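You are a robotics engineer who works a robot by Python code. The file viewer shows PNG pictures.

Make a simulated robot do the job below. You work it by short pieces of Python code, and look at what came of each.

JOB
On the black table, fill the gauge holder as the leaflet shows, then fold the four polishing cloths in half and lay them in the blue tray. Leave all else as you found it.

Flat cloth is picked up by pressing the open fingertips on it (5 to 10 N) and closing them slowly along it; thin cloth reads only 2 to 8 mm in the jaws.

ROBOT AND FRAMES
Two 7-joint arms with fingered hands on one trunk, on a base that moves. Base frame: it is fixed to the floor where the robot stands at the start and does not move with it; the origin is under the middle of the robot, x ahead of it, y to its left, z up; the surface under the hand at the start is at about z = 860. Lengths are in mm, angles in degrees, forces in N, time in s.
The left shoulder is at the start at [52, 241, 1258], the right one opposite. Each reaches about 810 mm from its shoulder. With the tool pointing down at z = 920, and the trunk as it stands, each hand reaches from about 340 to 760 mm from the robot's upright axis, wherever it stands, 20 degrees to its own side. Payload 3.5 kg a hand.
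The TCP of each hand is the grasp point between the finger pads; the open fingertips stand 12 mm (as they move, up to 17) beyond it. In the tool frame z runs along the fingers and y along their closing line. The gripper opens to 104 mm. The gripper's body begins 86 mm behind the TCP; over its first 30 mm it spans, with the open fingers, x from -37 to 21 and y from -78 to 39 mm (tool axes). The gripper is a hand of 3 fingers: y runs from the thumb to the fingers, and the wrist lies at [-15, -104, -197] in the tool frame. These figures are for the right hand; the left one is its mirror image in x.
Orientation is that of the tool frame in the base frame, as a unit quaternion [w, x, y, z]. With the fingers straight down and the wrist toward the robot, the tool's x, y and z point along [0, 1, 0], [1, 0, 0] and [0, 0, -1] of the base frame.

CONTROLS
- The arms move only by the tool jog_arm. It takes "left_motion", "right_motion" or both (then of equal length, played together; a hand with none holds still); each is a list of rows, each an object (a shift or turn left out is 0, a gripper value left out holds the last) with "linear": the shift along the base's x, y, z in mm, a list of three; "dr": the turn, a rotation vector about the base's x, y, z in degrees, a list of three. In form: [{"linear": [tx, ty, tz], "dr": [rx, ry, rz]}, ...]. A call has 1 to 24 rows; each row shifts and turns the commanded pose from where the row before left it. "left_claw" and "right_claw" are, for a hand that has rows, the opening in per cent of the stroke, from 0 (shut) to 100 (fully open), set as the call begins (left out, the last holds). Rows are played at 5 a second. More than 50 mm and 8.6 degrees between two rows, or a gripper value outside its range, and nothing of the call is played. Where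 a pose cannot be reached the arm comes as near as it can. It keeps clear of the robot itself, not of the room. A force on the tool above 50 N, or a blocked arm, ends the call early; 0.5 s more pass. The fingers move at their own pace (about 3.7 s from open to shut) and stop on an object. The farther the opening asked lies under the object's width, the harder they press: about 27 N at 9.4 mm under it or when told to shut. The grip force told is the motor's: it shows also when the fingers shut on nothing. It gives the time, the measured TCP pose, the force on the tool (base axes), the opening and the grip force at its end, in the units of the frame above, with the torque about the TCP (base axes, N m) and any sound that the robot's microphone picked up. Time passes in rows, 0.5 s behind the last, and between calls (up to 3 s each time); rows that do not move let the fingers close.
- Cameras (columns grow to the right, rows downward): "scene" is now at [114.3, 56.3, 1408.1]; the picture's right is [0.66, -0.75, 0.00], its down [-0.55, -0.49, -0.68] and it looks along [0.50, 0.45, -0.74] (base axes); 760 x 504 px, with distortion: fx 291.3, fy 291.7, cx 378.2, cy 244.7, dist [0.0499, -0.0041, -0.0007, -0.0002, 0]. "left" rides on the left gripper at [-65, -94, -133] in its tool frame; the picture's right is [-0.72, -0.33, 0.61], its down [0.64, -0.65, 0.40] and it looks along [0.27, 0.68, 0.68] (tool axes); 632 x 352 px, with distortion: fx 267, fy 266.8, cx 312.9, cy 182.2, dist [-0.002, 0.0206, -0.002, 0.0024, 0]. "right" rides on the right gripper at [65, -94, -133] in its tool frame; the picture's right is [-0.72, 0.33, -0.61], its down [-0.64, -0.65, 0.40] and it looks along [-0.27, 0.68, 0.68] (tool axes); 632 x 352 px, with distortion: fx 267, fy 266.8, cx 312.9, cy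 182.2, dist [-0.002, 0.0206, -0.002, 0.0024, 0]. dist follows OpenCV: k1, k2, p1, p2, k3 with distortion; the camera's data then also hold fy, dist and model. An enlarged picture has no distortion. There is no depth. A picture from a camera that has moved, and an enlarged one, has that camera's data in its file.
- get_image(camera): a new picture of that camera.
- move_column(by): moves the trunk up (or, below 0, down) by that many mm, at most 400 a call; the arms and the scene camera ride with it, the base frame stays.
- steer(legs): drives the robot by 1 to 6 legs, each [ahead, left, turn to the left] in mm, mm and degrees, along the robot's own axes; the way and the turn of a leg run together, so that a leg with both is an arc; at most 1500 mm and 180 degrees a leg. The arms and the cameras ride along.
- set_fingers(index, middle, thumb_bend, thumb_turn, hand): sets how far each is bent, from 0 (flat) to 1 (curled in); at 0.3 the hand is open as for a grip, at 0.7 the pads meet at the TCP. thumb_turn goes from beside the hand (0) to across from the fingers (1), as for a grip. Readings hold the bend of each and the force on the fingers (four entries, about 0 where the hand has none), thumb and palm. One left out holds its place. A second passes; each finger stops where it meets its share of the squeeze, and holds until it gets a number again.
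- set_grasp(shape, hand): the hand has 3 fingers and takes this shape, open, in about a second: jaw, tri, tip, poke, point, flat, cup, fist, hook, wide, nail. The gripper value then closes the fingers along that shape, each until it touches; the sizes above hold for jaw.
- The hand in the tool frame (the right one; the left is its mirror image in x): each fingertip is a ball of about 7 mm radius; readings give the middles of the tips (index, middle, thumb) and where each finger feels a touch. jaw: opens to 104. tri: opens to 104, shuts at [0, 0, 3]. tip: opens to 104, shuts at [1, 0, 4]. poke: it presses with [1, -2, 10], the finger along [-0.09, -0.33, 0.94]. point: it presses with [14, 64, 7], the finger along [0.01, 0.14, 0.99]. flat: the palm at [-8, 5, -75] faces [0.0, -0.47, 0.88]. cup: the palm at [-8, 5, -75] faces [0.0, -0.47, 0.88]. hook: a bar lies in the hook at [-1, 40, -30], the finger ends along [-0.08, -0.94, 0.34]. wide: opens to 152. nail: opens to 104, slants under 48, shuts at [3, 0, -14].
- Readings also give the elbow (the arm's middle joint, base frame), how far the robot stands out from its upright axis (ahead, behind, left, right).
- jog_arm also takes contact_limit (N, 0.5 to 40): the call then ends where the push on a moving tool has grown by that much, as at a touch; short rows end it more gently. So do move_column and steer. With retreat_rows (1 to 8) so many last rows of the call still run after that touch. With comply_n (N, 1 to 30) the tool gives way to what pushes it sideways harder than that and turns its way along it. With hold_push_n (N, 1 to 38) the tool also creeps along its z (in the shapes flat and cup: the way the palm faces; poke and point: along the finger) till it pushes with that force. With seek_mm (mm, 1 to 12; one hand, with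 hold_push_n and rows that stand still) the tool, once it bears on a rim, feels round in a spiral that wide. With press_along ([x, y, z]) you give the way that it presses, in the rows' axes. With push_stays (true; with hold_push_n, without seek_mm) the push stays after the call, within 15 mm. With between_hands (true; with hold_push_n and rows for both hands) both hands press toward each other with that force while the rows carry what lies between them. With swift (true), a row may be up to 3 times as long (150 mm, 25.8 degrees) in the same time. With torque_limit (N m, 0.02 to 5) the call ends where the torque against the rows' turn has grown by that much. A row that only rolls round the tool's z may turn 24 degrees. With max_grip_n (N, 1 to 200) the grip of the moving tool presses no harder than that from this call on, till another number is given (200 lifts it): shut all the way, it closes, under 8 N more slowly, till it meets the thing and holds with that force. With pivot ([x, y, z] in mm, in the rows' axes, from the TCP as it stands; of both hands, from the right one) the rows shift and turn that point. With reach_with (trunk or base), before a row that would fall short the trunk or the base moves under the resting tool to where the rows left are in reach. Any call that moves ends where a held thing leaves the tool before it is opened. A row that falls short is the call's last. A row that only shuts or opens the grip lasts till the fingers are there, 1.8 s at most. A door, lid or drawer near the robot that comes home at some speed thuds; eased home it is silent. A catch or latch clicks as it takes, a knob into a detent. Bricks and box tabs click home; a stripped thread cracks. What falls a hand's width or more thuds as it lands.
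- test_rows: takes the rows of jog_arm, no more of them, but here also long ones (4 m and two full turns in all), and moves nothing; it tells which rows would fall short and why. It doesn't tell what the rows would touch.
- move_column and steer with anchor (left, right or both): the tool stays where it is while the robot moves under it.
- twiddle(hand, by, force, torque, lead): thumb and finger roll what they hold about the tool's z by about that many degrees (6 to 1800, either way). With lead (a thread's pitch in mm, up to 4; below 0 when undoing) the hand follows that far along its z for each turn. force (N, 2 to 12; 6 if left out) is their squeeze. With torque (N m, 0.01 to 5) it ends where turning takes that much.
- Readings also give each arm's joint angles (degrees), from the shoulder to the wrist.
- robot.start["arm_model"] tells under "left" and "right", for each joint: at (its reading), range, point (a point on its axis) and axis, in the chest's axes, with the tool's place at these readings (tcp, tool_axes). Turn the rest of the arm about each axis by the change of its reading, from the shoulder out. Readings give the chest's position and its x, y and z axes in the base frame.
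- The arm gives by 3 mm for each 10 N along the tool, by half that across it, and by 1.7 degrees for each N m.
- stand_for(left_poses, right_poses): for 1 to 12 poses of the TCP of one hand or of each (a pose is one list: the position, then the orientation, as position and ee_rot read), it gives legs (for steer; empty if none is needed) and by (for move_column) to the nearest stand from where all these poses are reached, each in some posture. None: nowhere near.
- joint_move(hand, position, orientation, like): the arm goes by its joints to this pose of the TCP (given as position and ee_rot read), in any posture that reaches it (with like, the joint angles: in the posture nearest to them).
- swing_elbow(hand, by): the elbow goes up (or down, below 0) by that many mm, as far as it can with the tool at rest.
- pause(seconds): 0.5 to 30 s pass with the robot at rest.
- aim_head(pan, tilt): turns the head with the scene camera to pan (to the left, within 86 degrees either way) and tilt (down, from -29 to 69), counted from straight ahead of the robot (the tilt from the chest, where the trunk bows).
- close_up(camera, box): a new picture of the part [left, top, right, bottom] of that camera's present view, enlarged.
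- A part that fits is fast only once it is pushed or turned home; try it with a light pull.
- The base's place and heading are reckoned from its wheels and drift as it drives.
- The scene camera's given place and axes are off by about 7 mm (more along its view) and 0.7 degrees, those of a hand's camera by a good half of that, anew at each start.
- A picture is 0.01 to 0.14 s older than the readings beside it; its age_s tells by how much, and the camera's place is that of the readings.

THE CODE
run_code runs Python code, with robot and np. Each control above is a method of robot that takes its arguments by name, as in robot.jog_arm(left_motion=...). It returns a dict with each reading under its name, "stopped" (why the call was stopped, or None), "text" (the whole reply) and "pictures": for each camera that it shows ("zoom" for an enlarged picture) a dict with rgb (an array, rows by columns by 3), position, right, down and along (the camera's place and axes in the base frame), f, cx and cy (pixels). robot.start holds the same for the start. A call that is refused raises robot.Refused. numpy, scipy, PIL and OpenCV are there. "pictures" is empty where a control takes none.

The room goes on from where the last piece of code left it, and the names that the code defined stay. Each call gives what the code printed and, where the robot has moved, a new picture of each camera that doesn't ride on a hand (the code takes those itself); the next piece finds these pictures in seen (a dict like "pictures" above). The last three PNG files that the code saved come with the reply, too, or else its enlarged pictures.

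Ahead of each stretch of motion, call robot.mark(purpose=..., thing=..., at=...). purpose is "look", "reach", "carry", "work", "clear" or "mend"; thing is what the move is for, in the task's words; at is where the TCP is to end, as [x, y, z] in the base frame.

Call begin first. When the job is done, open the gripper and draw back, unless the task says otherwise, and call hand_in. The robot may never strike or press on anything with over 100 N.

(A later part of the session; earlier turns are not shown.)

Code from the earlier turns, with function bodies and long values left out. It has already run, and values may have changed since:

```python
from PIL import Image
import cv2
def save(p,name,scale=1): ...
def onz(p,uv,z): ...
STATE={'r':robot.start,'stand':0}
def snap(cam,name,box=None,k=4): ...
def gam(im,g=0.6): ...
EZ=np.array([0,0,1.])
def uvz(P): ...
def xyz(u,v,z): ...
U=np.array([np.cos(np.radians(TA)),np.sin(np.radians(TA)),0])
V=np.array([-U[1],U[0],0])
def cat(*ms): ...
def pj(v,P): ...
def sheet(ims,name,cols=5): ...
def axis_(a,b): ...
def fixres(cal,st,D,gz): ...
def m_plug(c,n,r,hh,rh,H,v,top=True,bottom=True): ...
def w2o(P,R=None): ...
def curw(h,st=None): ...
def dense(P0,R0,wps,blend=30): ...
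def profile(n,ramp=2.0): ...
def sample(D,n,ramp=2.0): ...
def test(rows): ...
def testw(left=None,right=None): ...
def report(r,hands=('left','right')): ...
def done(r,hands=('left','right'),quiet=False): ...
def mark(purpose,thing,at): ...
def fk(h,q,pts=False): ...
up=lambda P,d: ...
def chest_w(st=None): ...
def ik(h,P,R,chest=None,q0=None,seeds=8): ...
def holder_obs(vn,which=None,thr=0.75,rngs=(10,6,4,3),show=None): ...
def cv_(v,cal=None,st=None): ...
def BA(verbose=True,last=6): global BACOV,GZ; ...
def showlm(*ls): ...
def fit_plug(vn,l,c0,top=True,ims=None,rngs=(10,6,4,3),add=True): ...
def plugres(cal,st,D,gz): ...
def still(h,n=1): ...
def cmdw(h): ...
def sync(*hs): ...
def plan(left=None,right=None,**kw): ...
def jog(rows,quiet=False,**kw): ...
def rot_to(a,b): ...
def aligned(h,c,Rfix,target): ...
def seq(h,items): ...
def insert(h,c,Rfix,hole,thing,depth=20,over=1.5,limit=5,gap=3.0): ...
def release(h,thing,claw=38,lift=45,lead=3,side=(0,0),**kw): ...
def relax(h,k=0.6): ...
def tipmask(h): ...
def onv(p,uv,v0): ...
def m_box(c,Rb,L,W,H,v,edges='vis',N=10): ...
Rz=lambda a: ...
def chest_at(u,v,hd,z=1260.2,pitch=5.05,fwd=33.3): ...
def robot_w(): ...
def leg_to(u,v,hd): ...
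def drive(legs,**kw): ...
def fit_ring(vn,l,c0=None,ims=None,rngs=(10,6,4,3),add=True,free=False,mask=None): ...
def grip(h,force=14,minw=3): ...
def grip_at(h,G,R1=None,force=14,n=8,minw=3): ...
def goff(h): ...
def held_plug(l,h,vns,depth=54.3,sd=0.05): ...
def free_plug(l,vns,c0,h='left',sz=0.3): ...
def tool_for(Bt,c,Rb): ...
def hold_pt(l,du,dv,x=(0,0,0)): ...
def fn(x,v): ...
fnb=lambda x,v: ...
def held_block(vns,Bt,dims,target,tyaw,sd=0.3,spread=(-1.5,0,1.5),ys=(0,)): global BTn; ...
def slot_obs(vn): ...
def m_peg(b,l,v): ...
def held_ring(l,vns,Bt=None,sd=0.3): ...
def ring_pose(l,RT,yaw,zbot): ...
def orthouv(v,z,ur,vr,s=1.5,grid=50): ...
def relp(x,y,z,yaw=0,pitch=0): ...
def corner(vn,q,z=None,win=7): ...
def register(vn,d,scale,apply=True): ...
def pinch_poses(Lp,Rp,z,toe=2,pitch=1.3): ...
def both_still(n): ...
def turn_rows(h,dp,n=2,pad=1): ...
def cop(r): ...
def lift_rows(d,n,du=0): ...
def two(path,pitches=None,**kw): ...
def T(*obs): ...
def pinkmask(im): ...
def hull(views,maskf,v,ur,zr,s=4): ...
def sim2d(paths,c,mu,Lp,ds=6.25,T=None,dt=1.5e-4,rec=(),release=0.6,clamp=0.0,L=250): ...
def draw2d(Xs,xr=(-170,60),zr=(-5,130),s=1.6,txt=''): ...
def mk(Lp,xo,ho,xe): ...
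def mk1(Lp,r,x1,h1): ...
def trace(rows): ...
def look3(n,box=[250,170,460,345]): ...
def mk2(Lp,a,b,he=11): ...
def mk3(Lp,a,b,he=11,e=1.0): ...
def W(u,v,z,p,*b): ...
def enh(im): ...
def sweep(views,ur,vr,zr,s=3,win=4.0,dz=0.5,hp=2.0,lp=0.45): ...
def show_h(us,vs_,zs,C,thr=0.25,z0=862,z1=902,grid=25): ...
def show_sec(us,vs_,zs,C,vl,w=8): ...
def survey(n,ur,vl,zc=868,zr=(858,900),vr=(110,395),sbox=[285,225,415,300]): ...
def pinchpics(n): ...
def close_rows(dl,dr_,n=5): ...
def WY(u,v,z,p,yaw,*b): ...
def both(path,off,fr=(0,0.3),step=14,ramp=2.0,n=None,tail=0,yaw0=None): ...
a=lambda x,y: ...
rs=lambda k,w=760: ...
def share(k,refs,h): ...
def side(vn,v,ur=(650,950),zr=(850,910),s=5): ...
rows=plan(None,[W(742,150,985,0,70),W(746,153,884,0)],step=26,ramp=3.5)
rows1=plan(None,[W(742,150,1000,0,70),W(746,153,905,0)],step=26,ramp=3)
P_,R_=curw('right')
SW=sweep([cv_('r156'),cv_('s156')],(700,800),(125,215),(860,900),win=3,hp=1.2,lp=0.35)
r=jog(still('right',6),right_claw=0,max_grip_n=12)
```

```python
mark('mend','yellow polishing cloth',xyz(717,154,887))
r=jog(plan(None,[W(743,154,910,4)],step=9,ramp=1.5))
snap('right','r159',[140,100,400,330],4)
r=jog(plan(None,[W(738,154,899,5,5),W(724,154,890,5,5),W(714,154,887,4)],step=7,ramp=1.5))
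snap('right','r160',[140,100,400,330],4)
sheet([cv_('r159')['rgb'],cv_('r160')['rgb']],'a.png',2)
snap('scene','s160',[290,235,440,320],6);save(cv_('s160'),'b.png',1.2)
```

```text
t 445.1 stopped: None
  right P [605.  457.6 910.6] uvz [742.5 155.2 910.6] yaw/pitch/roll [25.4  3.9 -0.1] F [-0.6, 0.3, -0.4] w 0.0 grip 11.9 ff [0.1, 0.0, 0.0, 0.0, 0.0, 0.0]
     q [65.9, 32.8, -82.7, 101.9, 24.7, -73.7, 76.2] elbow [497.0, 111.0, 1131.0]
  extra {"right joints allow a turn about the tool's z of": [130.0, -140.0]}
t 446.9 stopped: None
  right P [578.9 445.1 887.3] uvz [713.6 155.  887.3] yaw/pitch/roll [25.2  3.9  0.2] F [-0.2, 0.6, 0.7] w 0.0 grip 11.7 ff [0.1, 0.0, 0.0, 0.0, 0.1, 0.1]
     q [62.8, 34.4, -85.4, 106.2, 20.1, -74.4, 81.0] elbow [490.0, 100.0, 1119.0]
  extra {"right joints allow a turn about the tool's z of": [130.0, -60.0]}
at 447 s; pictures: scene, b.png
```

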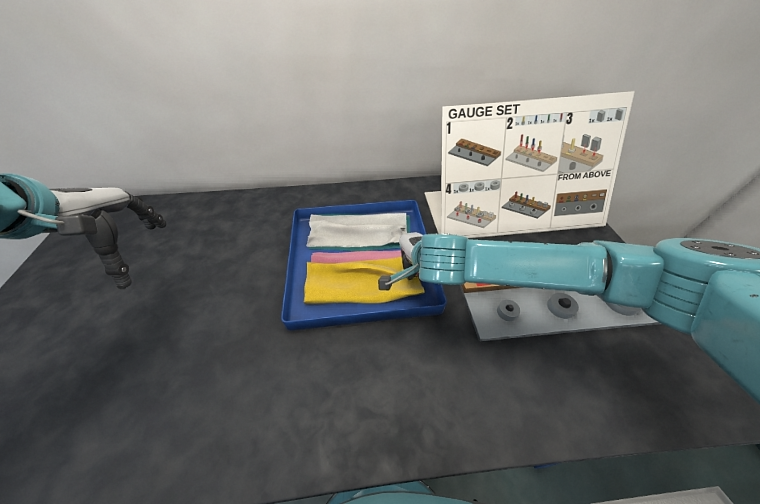

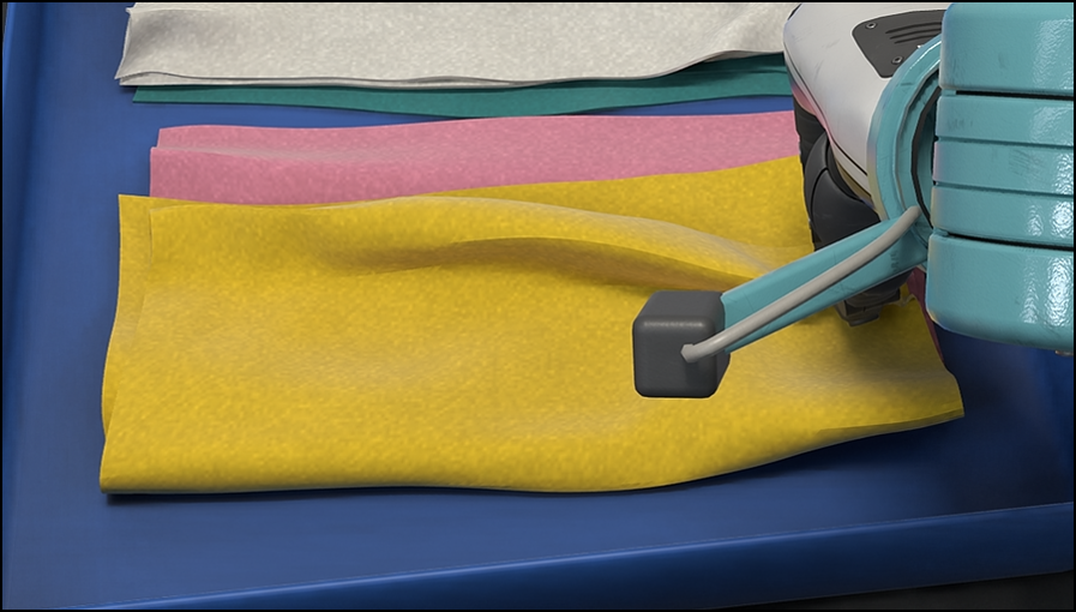

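```python
snap('right','r161',[200,150,360,300],6);save(cv_('r161'),'a.png',1.2)
save(cv_('r159'),'b.png',1)
im=orthouv('r161',872,(690,790),(120,230),8,10);Image.fromarray(gam(im,1.2)).save('c.png')
```

```text
at 447 s; pictures: a.png, b.png, c.png
```

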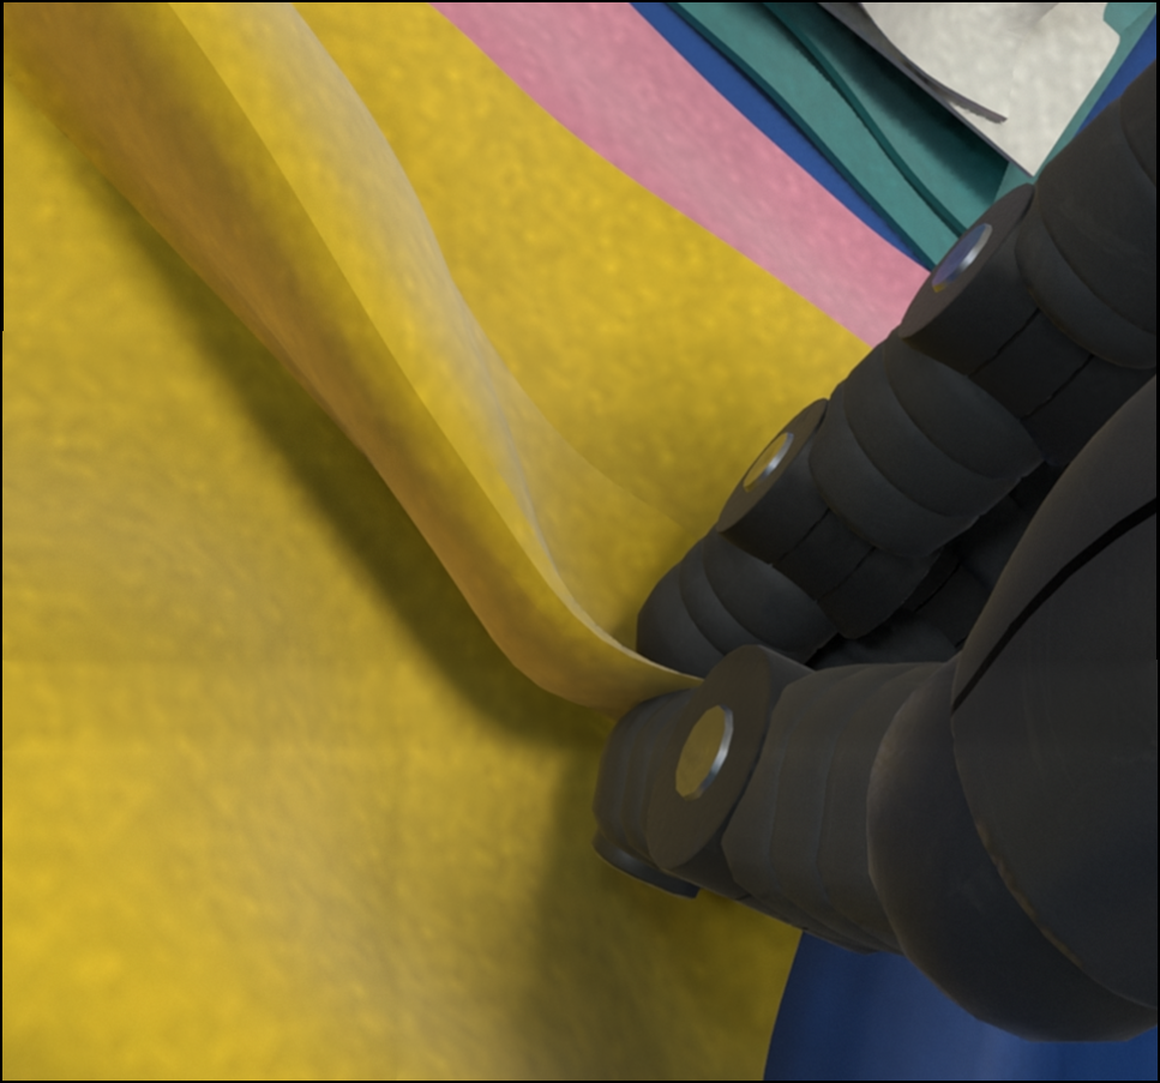

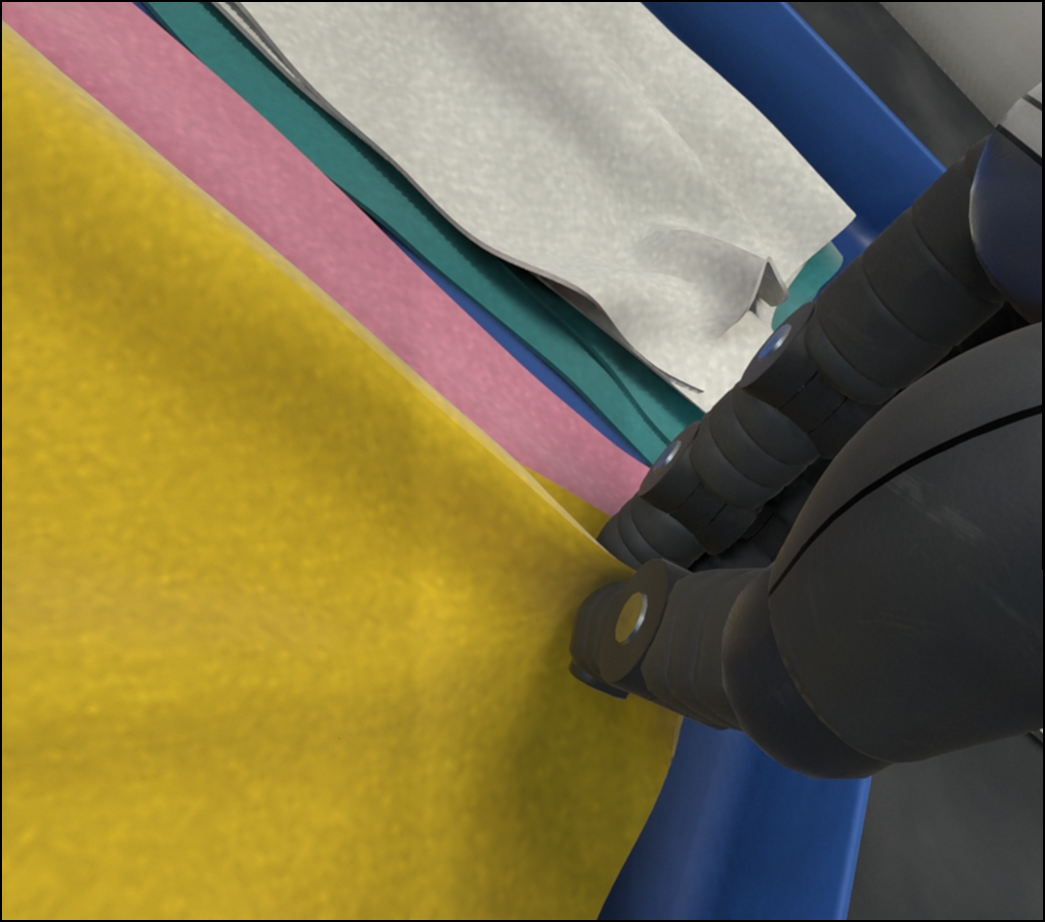

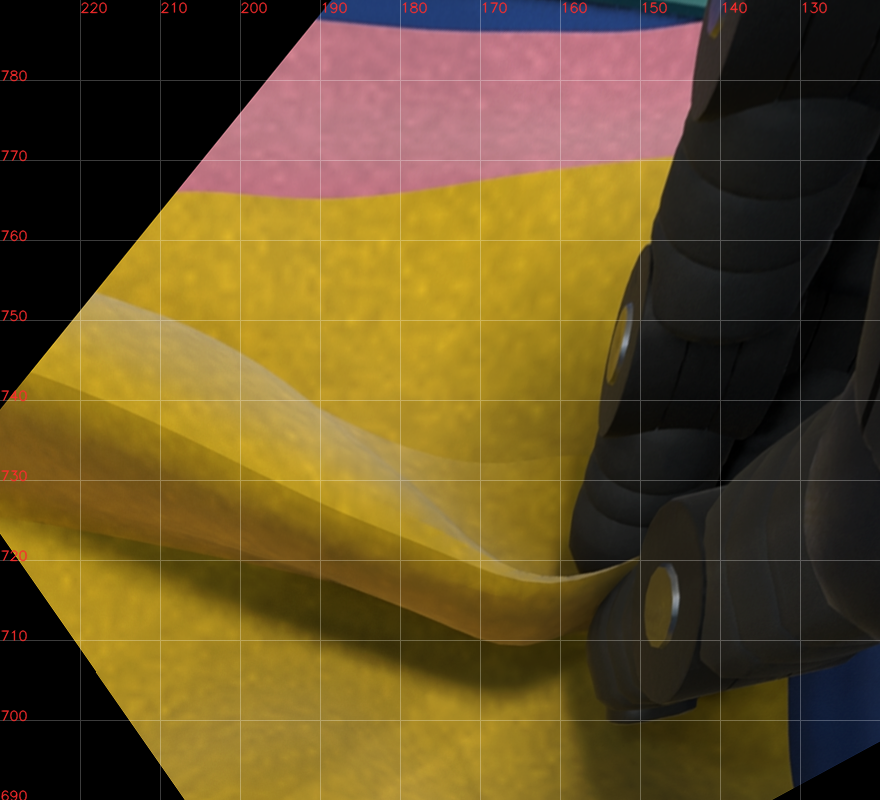

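```python
mark('mend','yellow polishing cloth',xyz(748,154,887))
rows=plan(None,[W(722,154,903,7,8),W(754,154,903,9,5),W(748,154,887,5)],step=9,ramp=1.5)
print(len(rows['right_motion']))
r=jog(rows)
snap('right','r162',[180,130,360,300],6);save(cv_('r162'),'a.png',1)
snap('scene','s162',[290,235,440,320],6);save(cv_('s162'),'b.png',1.2)
im=orthouv('r162',873,(690,790),(120,230),8,10);Image.fromarray(gam(im,1.2)).save('c.png')
```

```text
10
t 449.1 stopped: None
  right P [610.  460.3 887.2] uvz [748.2 155.5 887.2] yaw/pitch/roll [25.2  5.3  0.2] F [-0.5, 0.5, 0.8] w 0.0 grip 12.1 ff [0.1, 0.1, 0.0, 0.0, 0.0, 0.0]
     q [63.5, 31.8, -83.7, 98.7, 20.6, -70.3, 77.8] elbow [491.0, 114.0, 1119.0]
  extra {"right joints allow a turn about the tool's z of": [120.0, -50.0]}
at 449 s; pictures: scene, a.png, b.png, c.png
```

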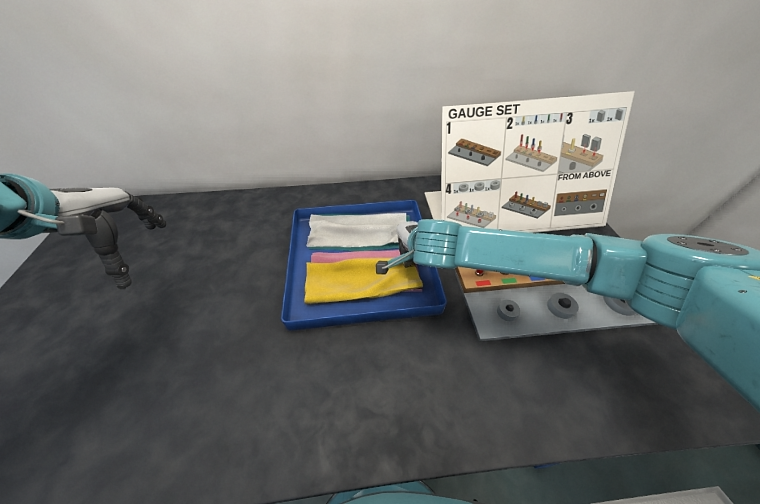

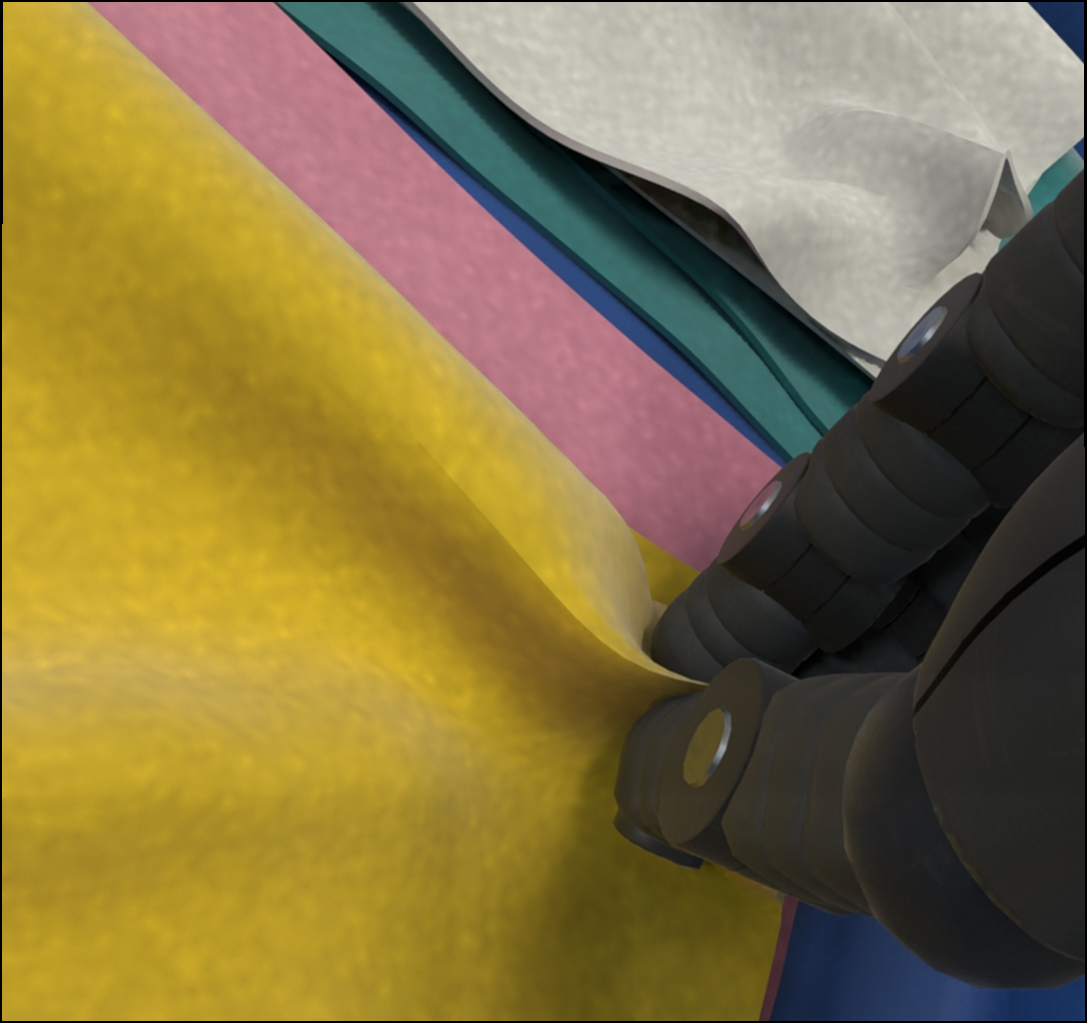

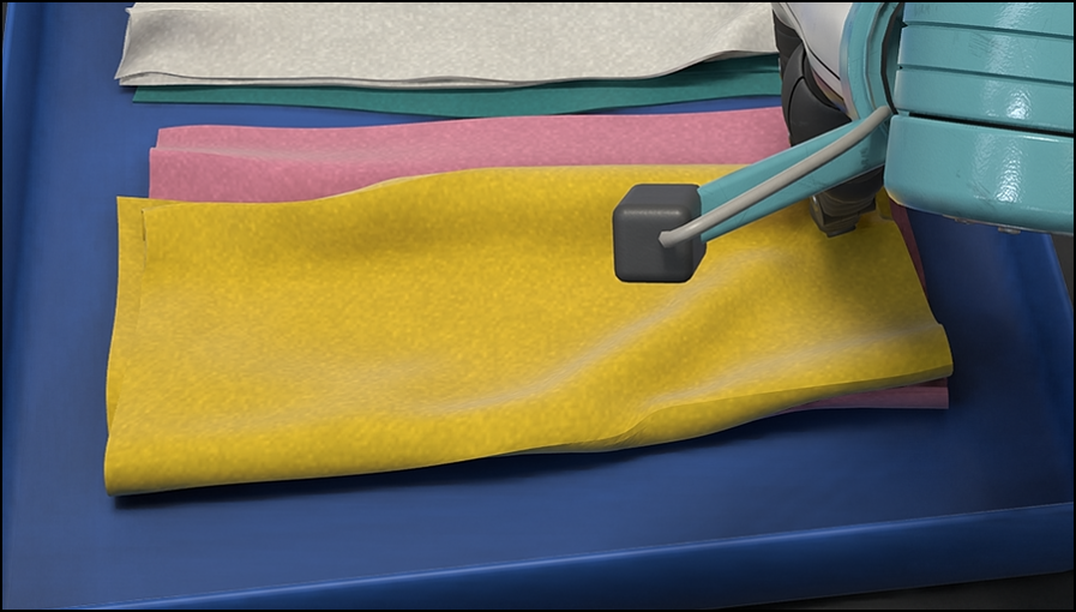

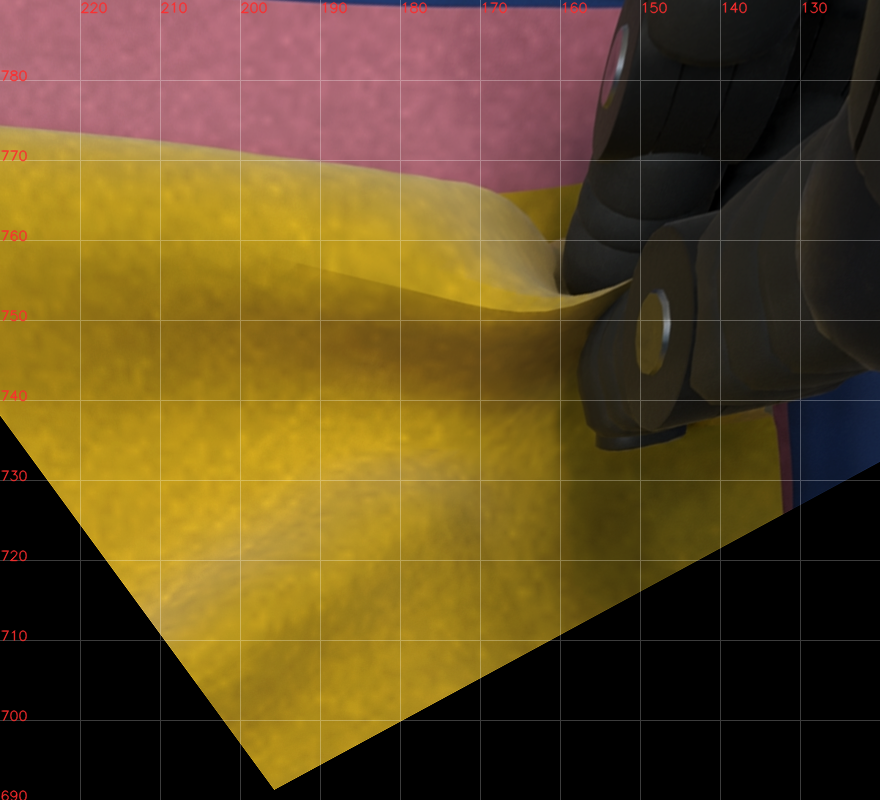

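```python
rows=plan(None,[W(749,155,915,4,10),W(722,128,1040,0,50),W(680,-70,1080,0)],step=24,ramp=3,lead=4)
print(len(rows['right_motion']),test(rows))
mark('clear','yellow polishing cloth',xyz(680,-70,1080))
r=jog(rows,right_claw=100)
snap('right','r163',[0,90,132,190],6);save(cv_('r163'),'a.png',1.6)
snap('scene','s163',[275,195,455,335],6);save(cv_('s163'),'b.png',1.2)
snap('left','l164',[420,0,632,180],6);snap('right','r164',[0,50,212,200],6)
sheet([side('l164',376),side('r164',134)],'c.png',1)
```

```text
22 every row is in reach
t 454.7 stopped: None
  right P [ 645.1  227.7 1080.6] uvz [ 680.5  -69.8 1080.6] yaw/pitch/roll [25.1 -0.1  0.1] F [-0.4, 0.9, -0.5] w 104.0 grip 0.0 ff [0.0, 0.1, 0.1, 0.0, 0.0, 0.0]
     q [76.8, 76.9, -65.7, 121.9, 63.4, -71.6, 47.7] elbow [432.0, -85.0, 1240.0]
  extra {"right joints allow a turn about the tool's z of": [130.0, -200.0]}
at 455 s; pictures: scene, a.png, b.png, c.png
```

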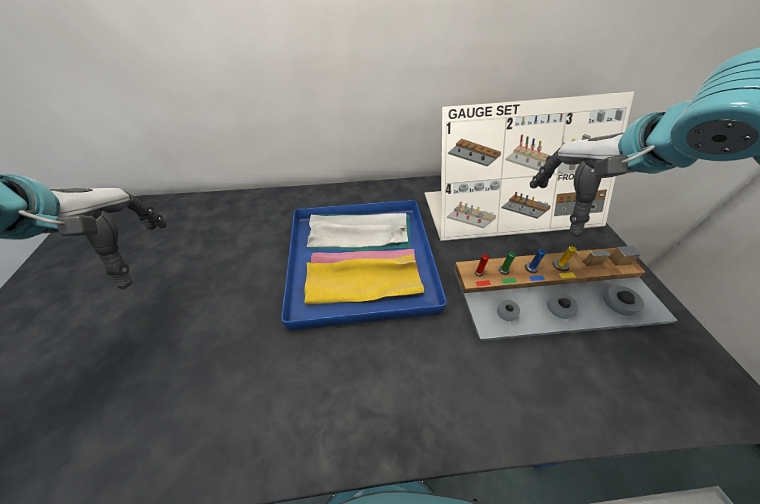

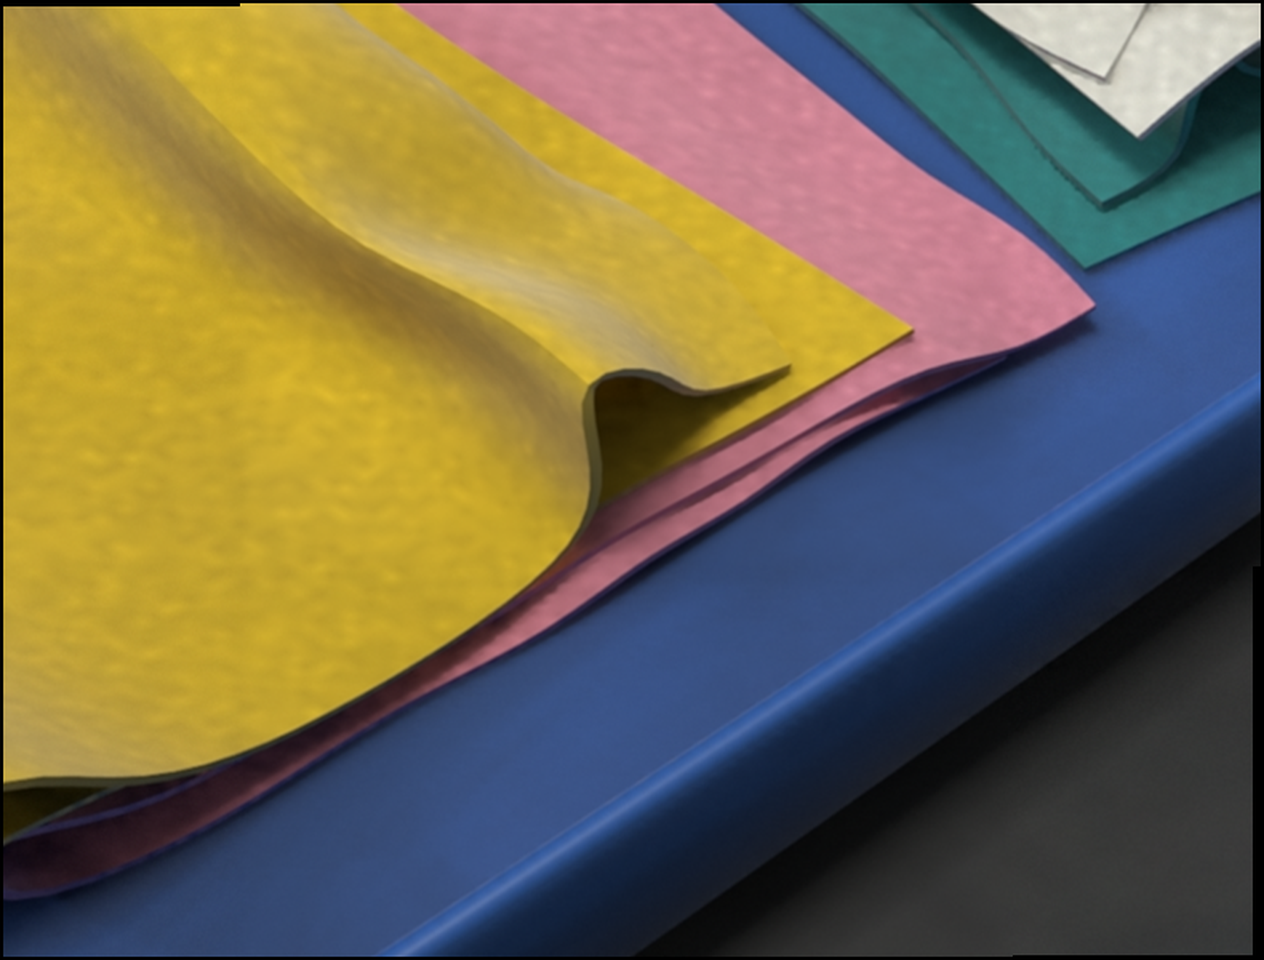

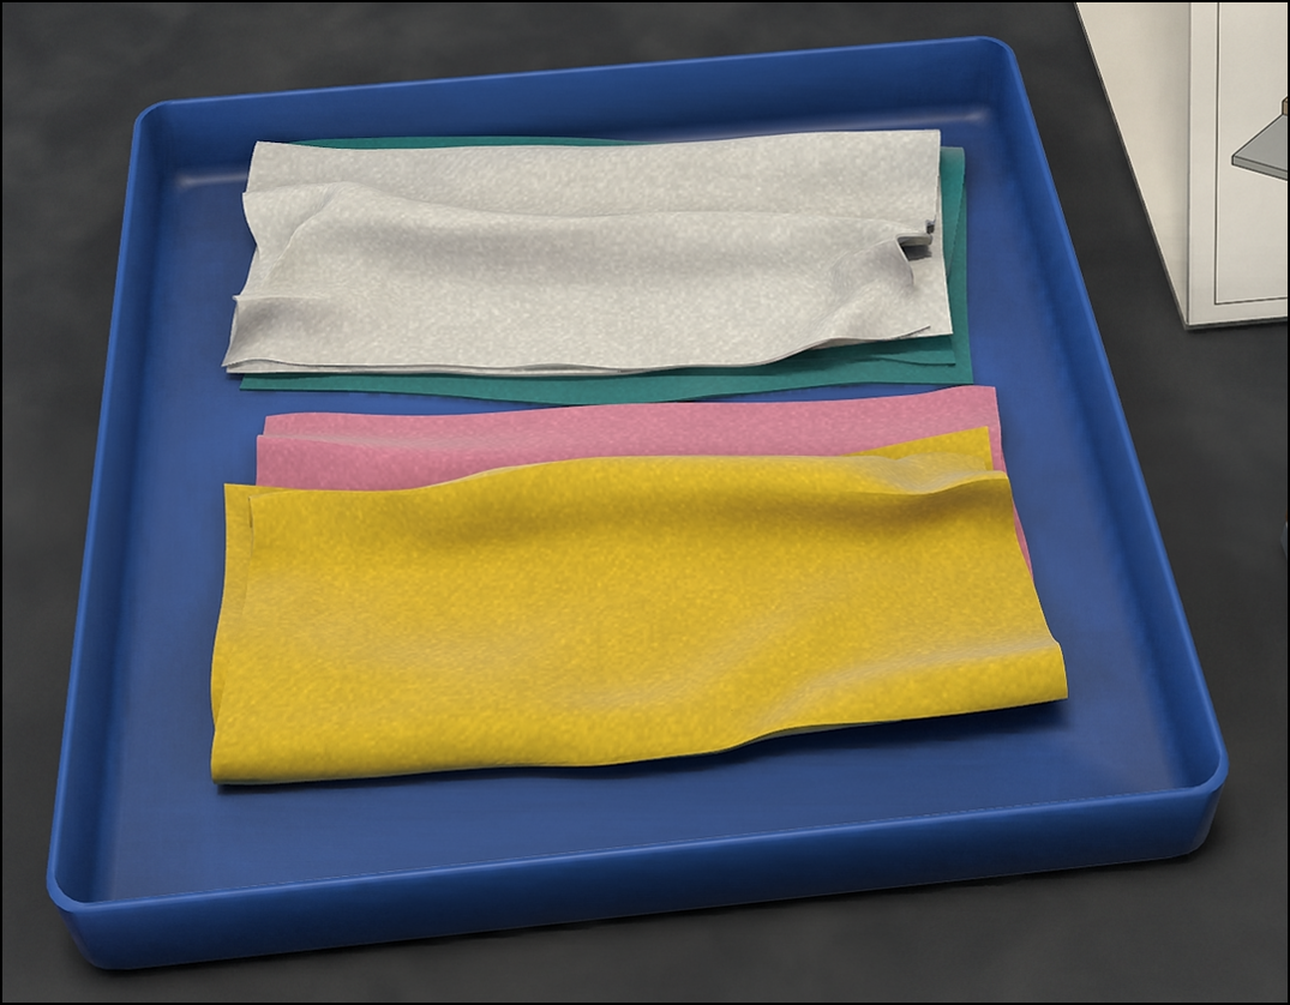

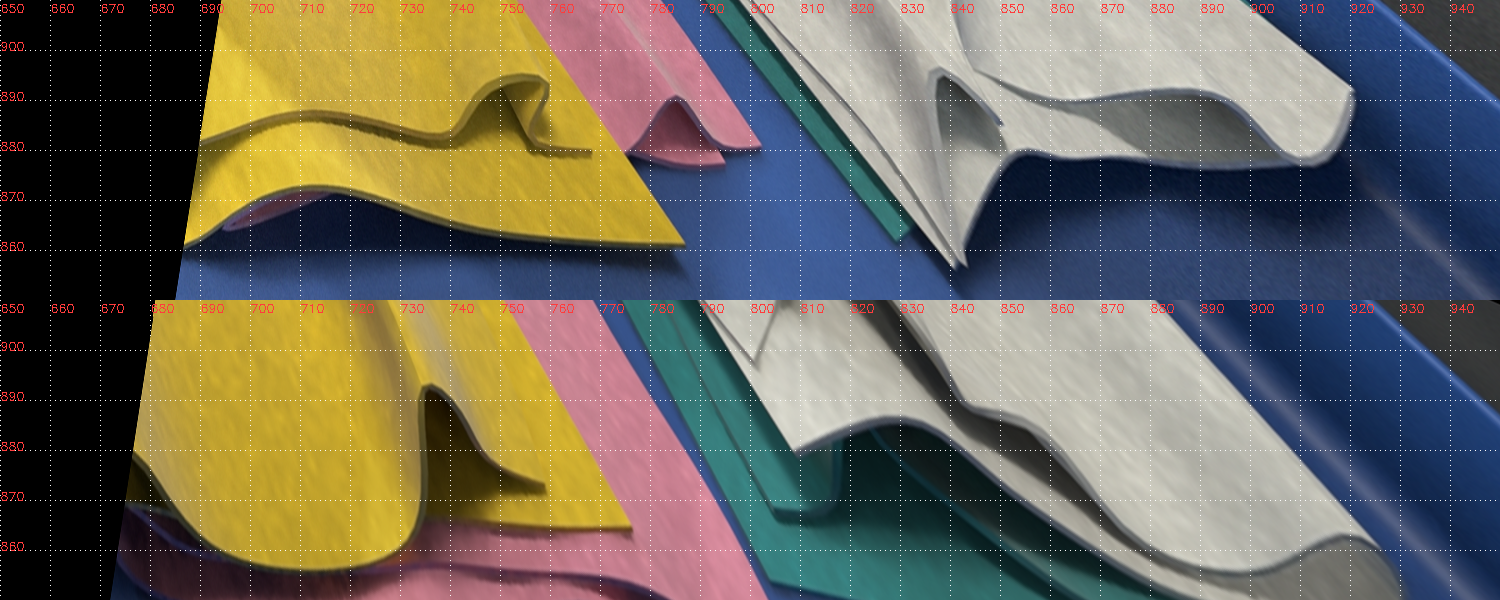

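```python
Sx=cv_('s163');Rx=cv_('r163')
print('yellow TR',T((Sx,(990/1.2,455/1.2)),(Rx,(790/1.6,366/1.6))),'BR',T((Sx,(988/1.2,427/1.2)),(Rx,(913/1.6,329/1.6))))
Lx=cv_('l164');print('yellow TL',uvz(onz(Sx,np.array((248/1.2,492/1.2)),870)).round(0),'BL',uvz(onz(Sx,np.array((225/1.2,484/1.2)),870)).round(0))
snap('scene','s165',[445,225,690,350],5);save(cv_('s165'),'a.png',1)
snap('scene','s166',[435,90,640,245],5);save(cv_('s166'),'b.png',1)
print(STATE['r']['left_width'],STATE['r']['right_width'])
```

```text
yellow TR (array([758.5, 133.6, 874.2]), [0.3, 0.3]) BR (array([772.8, 131.2, 871.4]), [0.0, 0.0])
yellow TL [777. 373. 870.] BL [781. 380. 870.]
101.5 104.0
at 455 s; pictures: a.png, b.png
```

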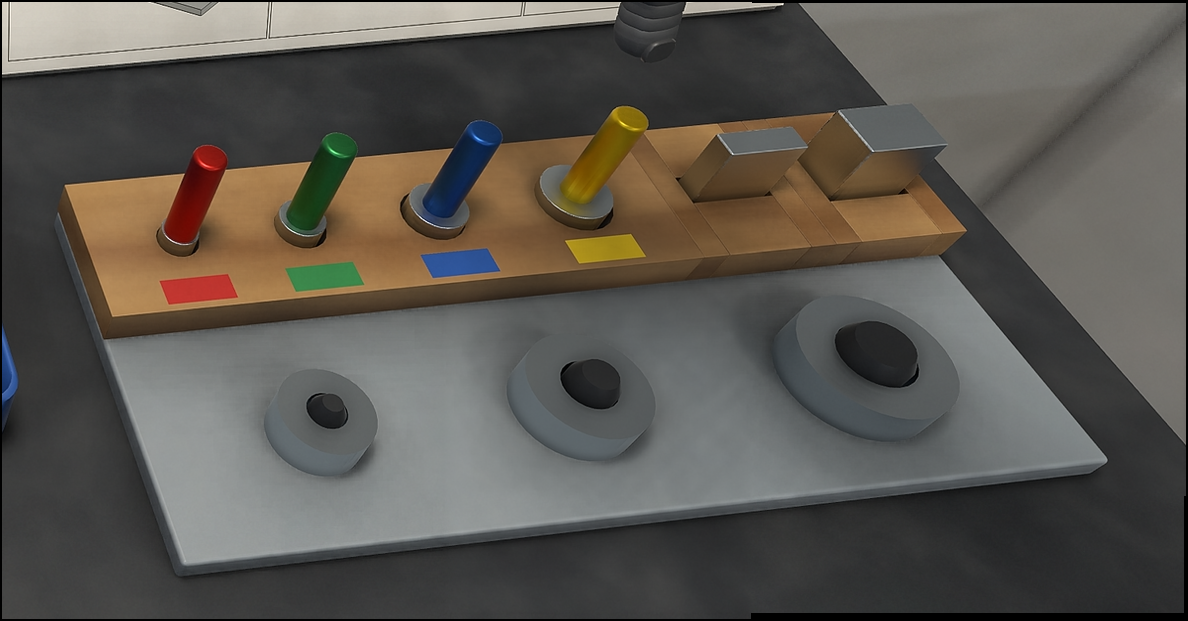

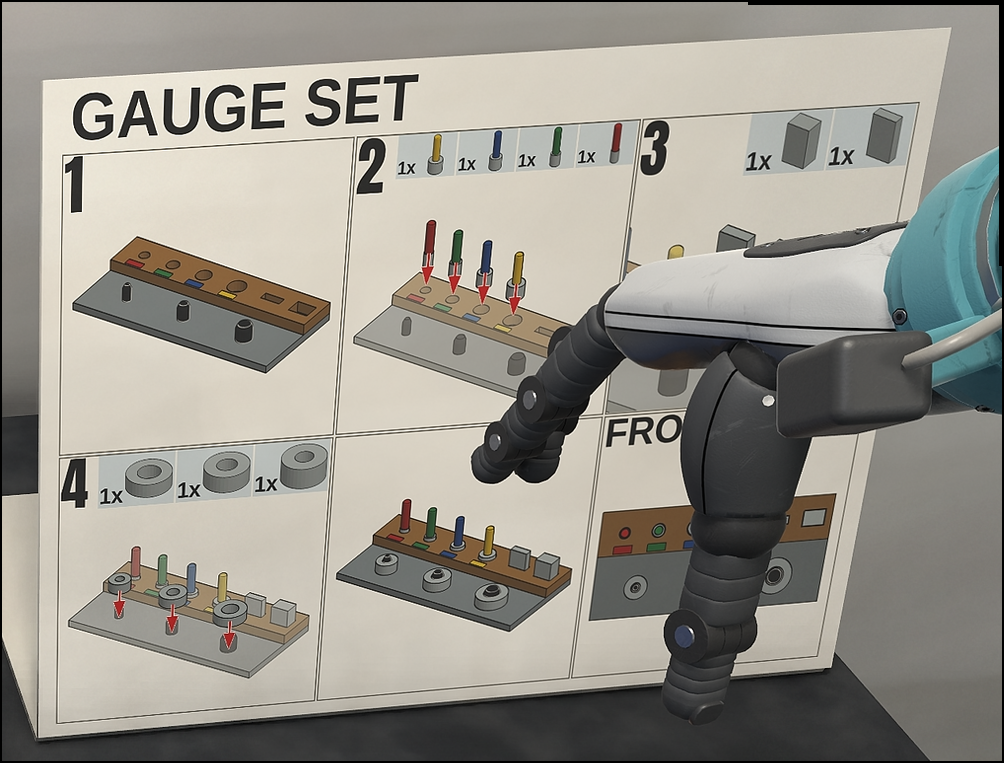

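Request:
hand_in()

```text
Handed in.
```

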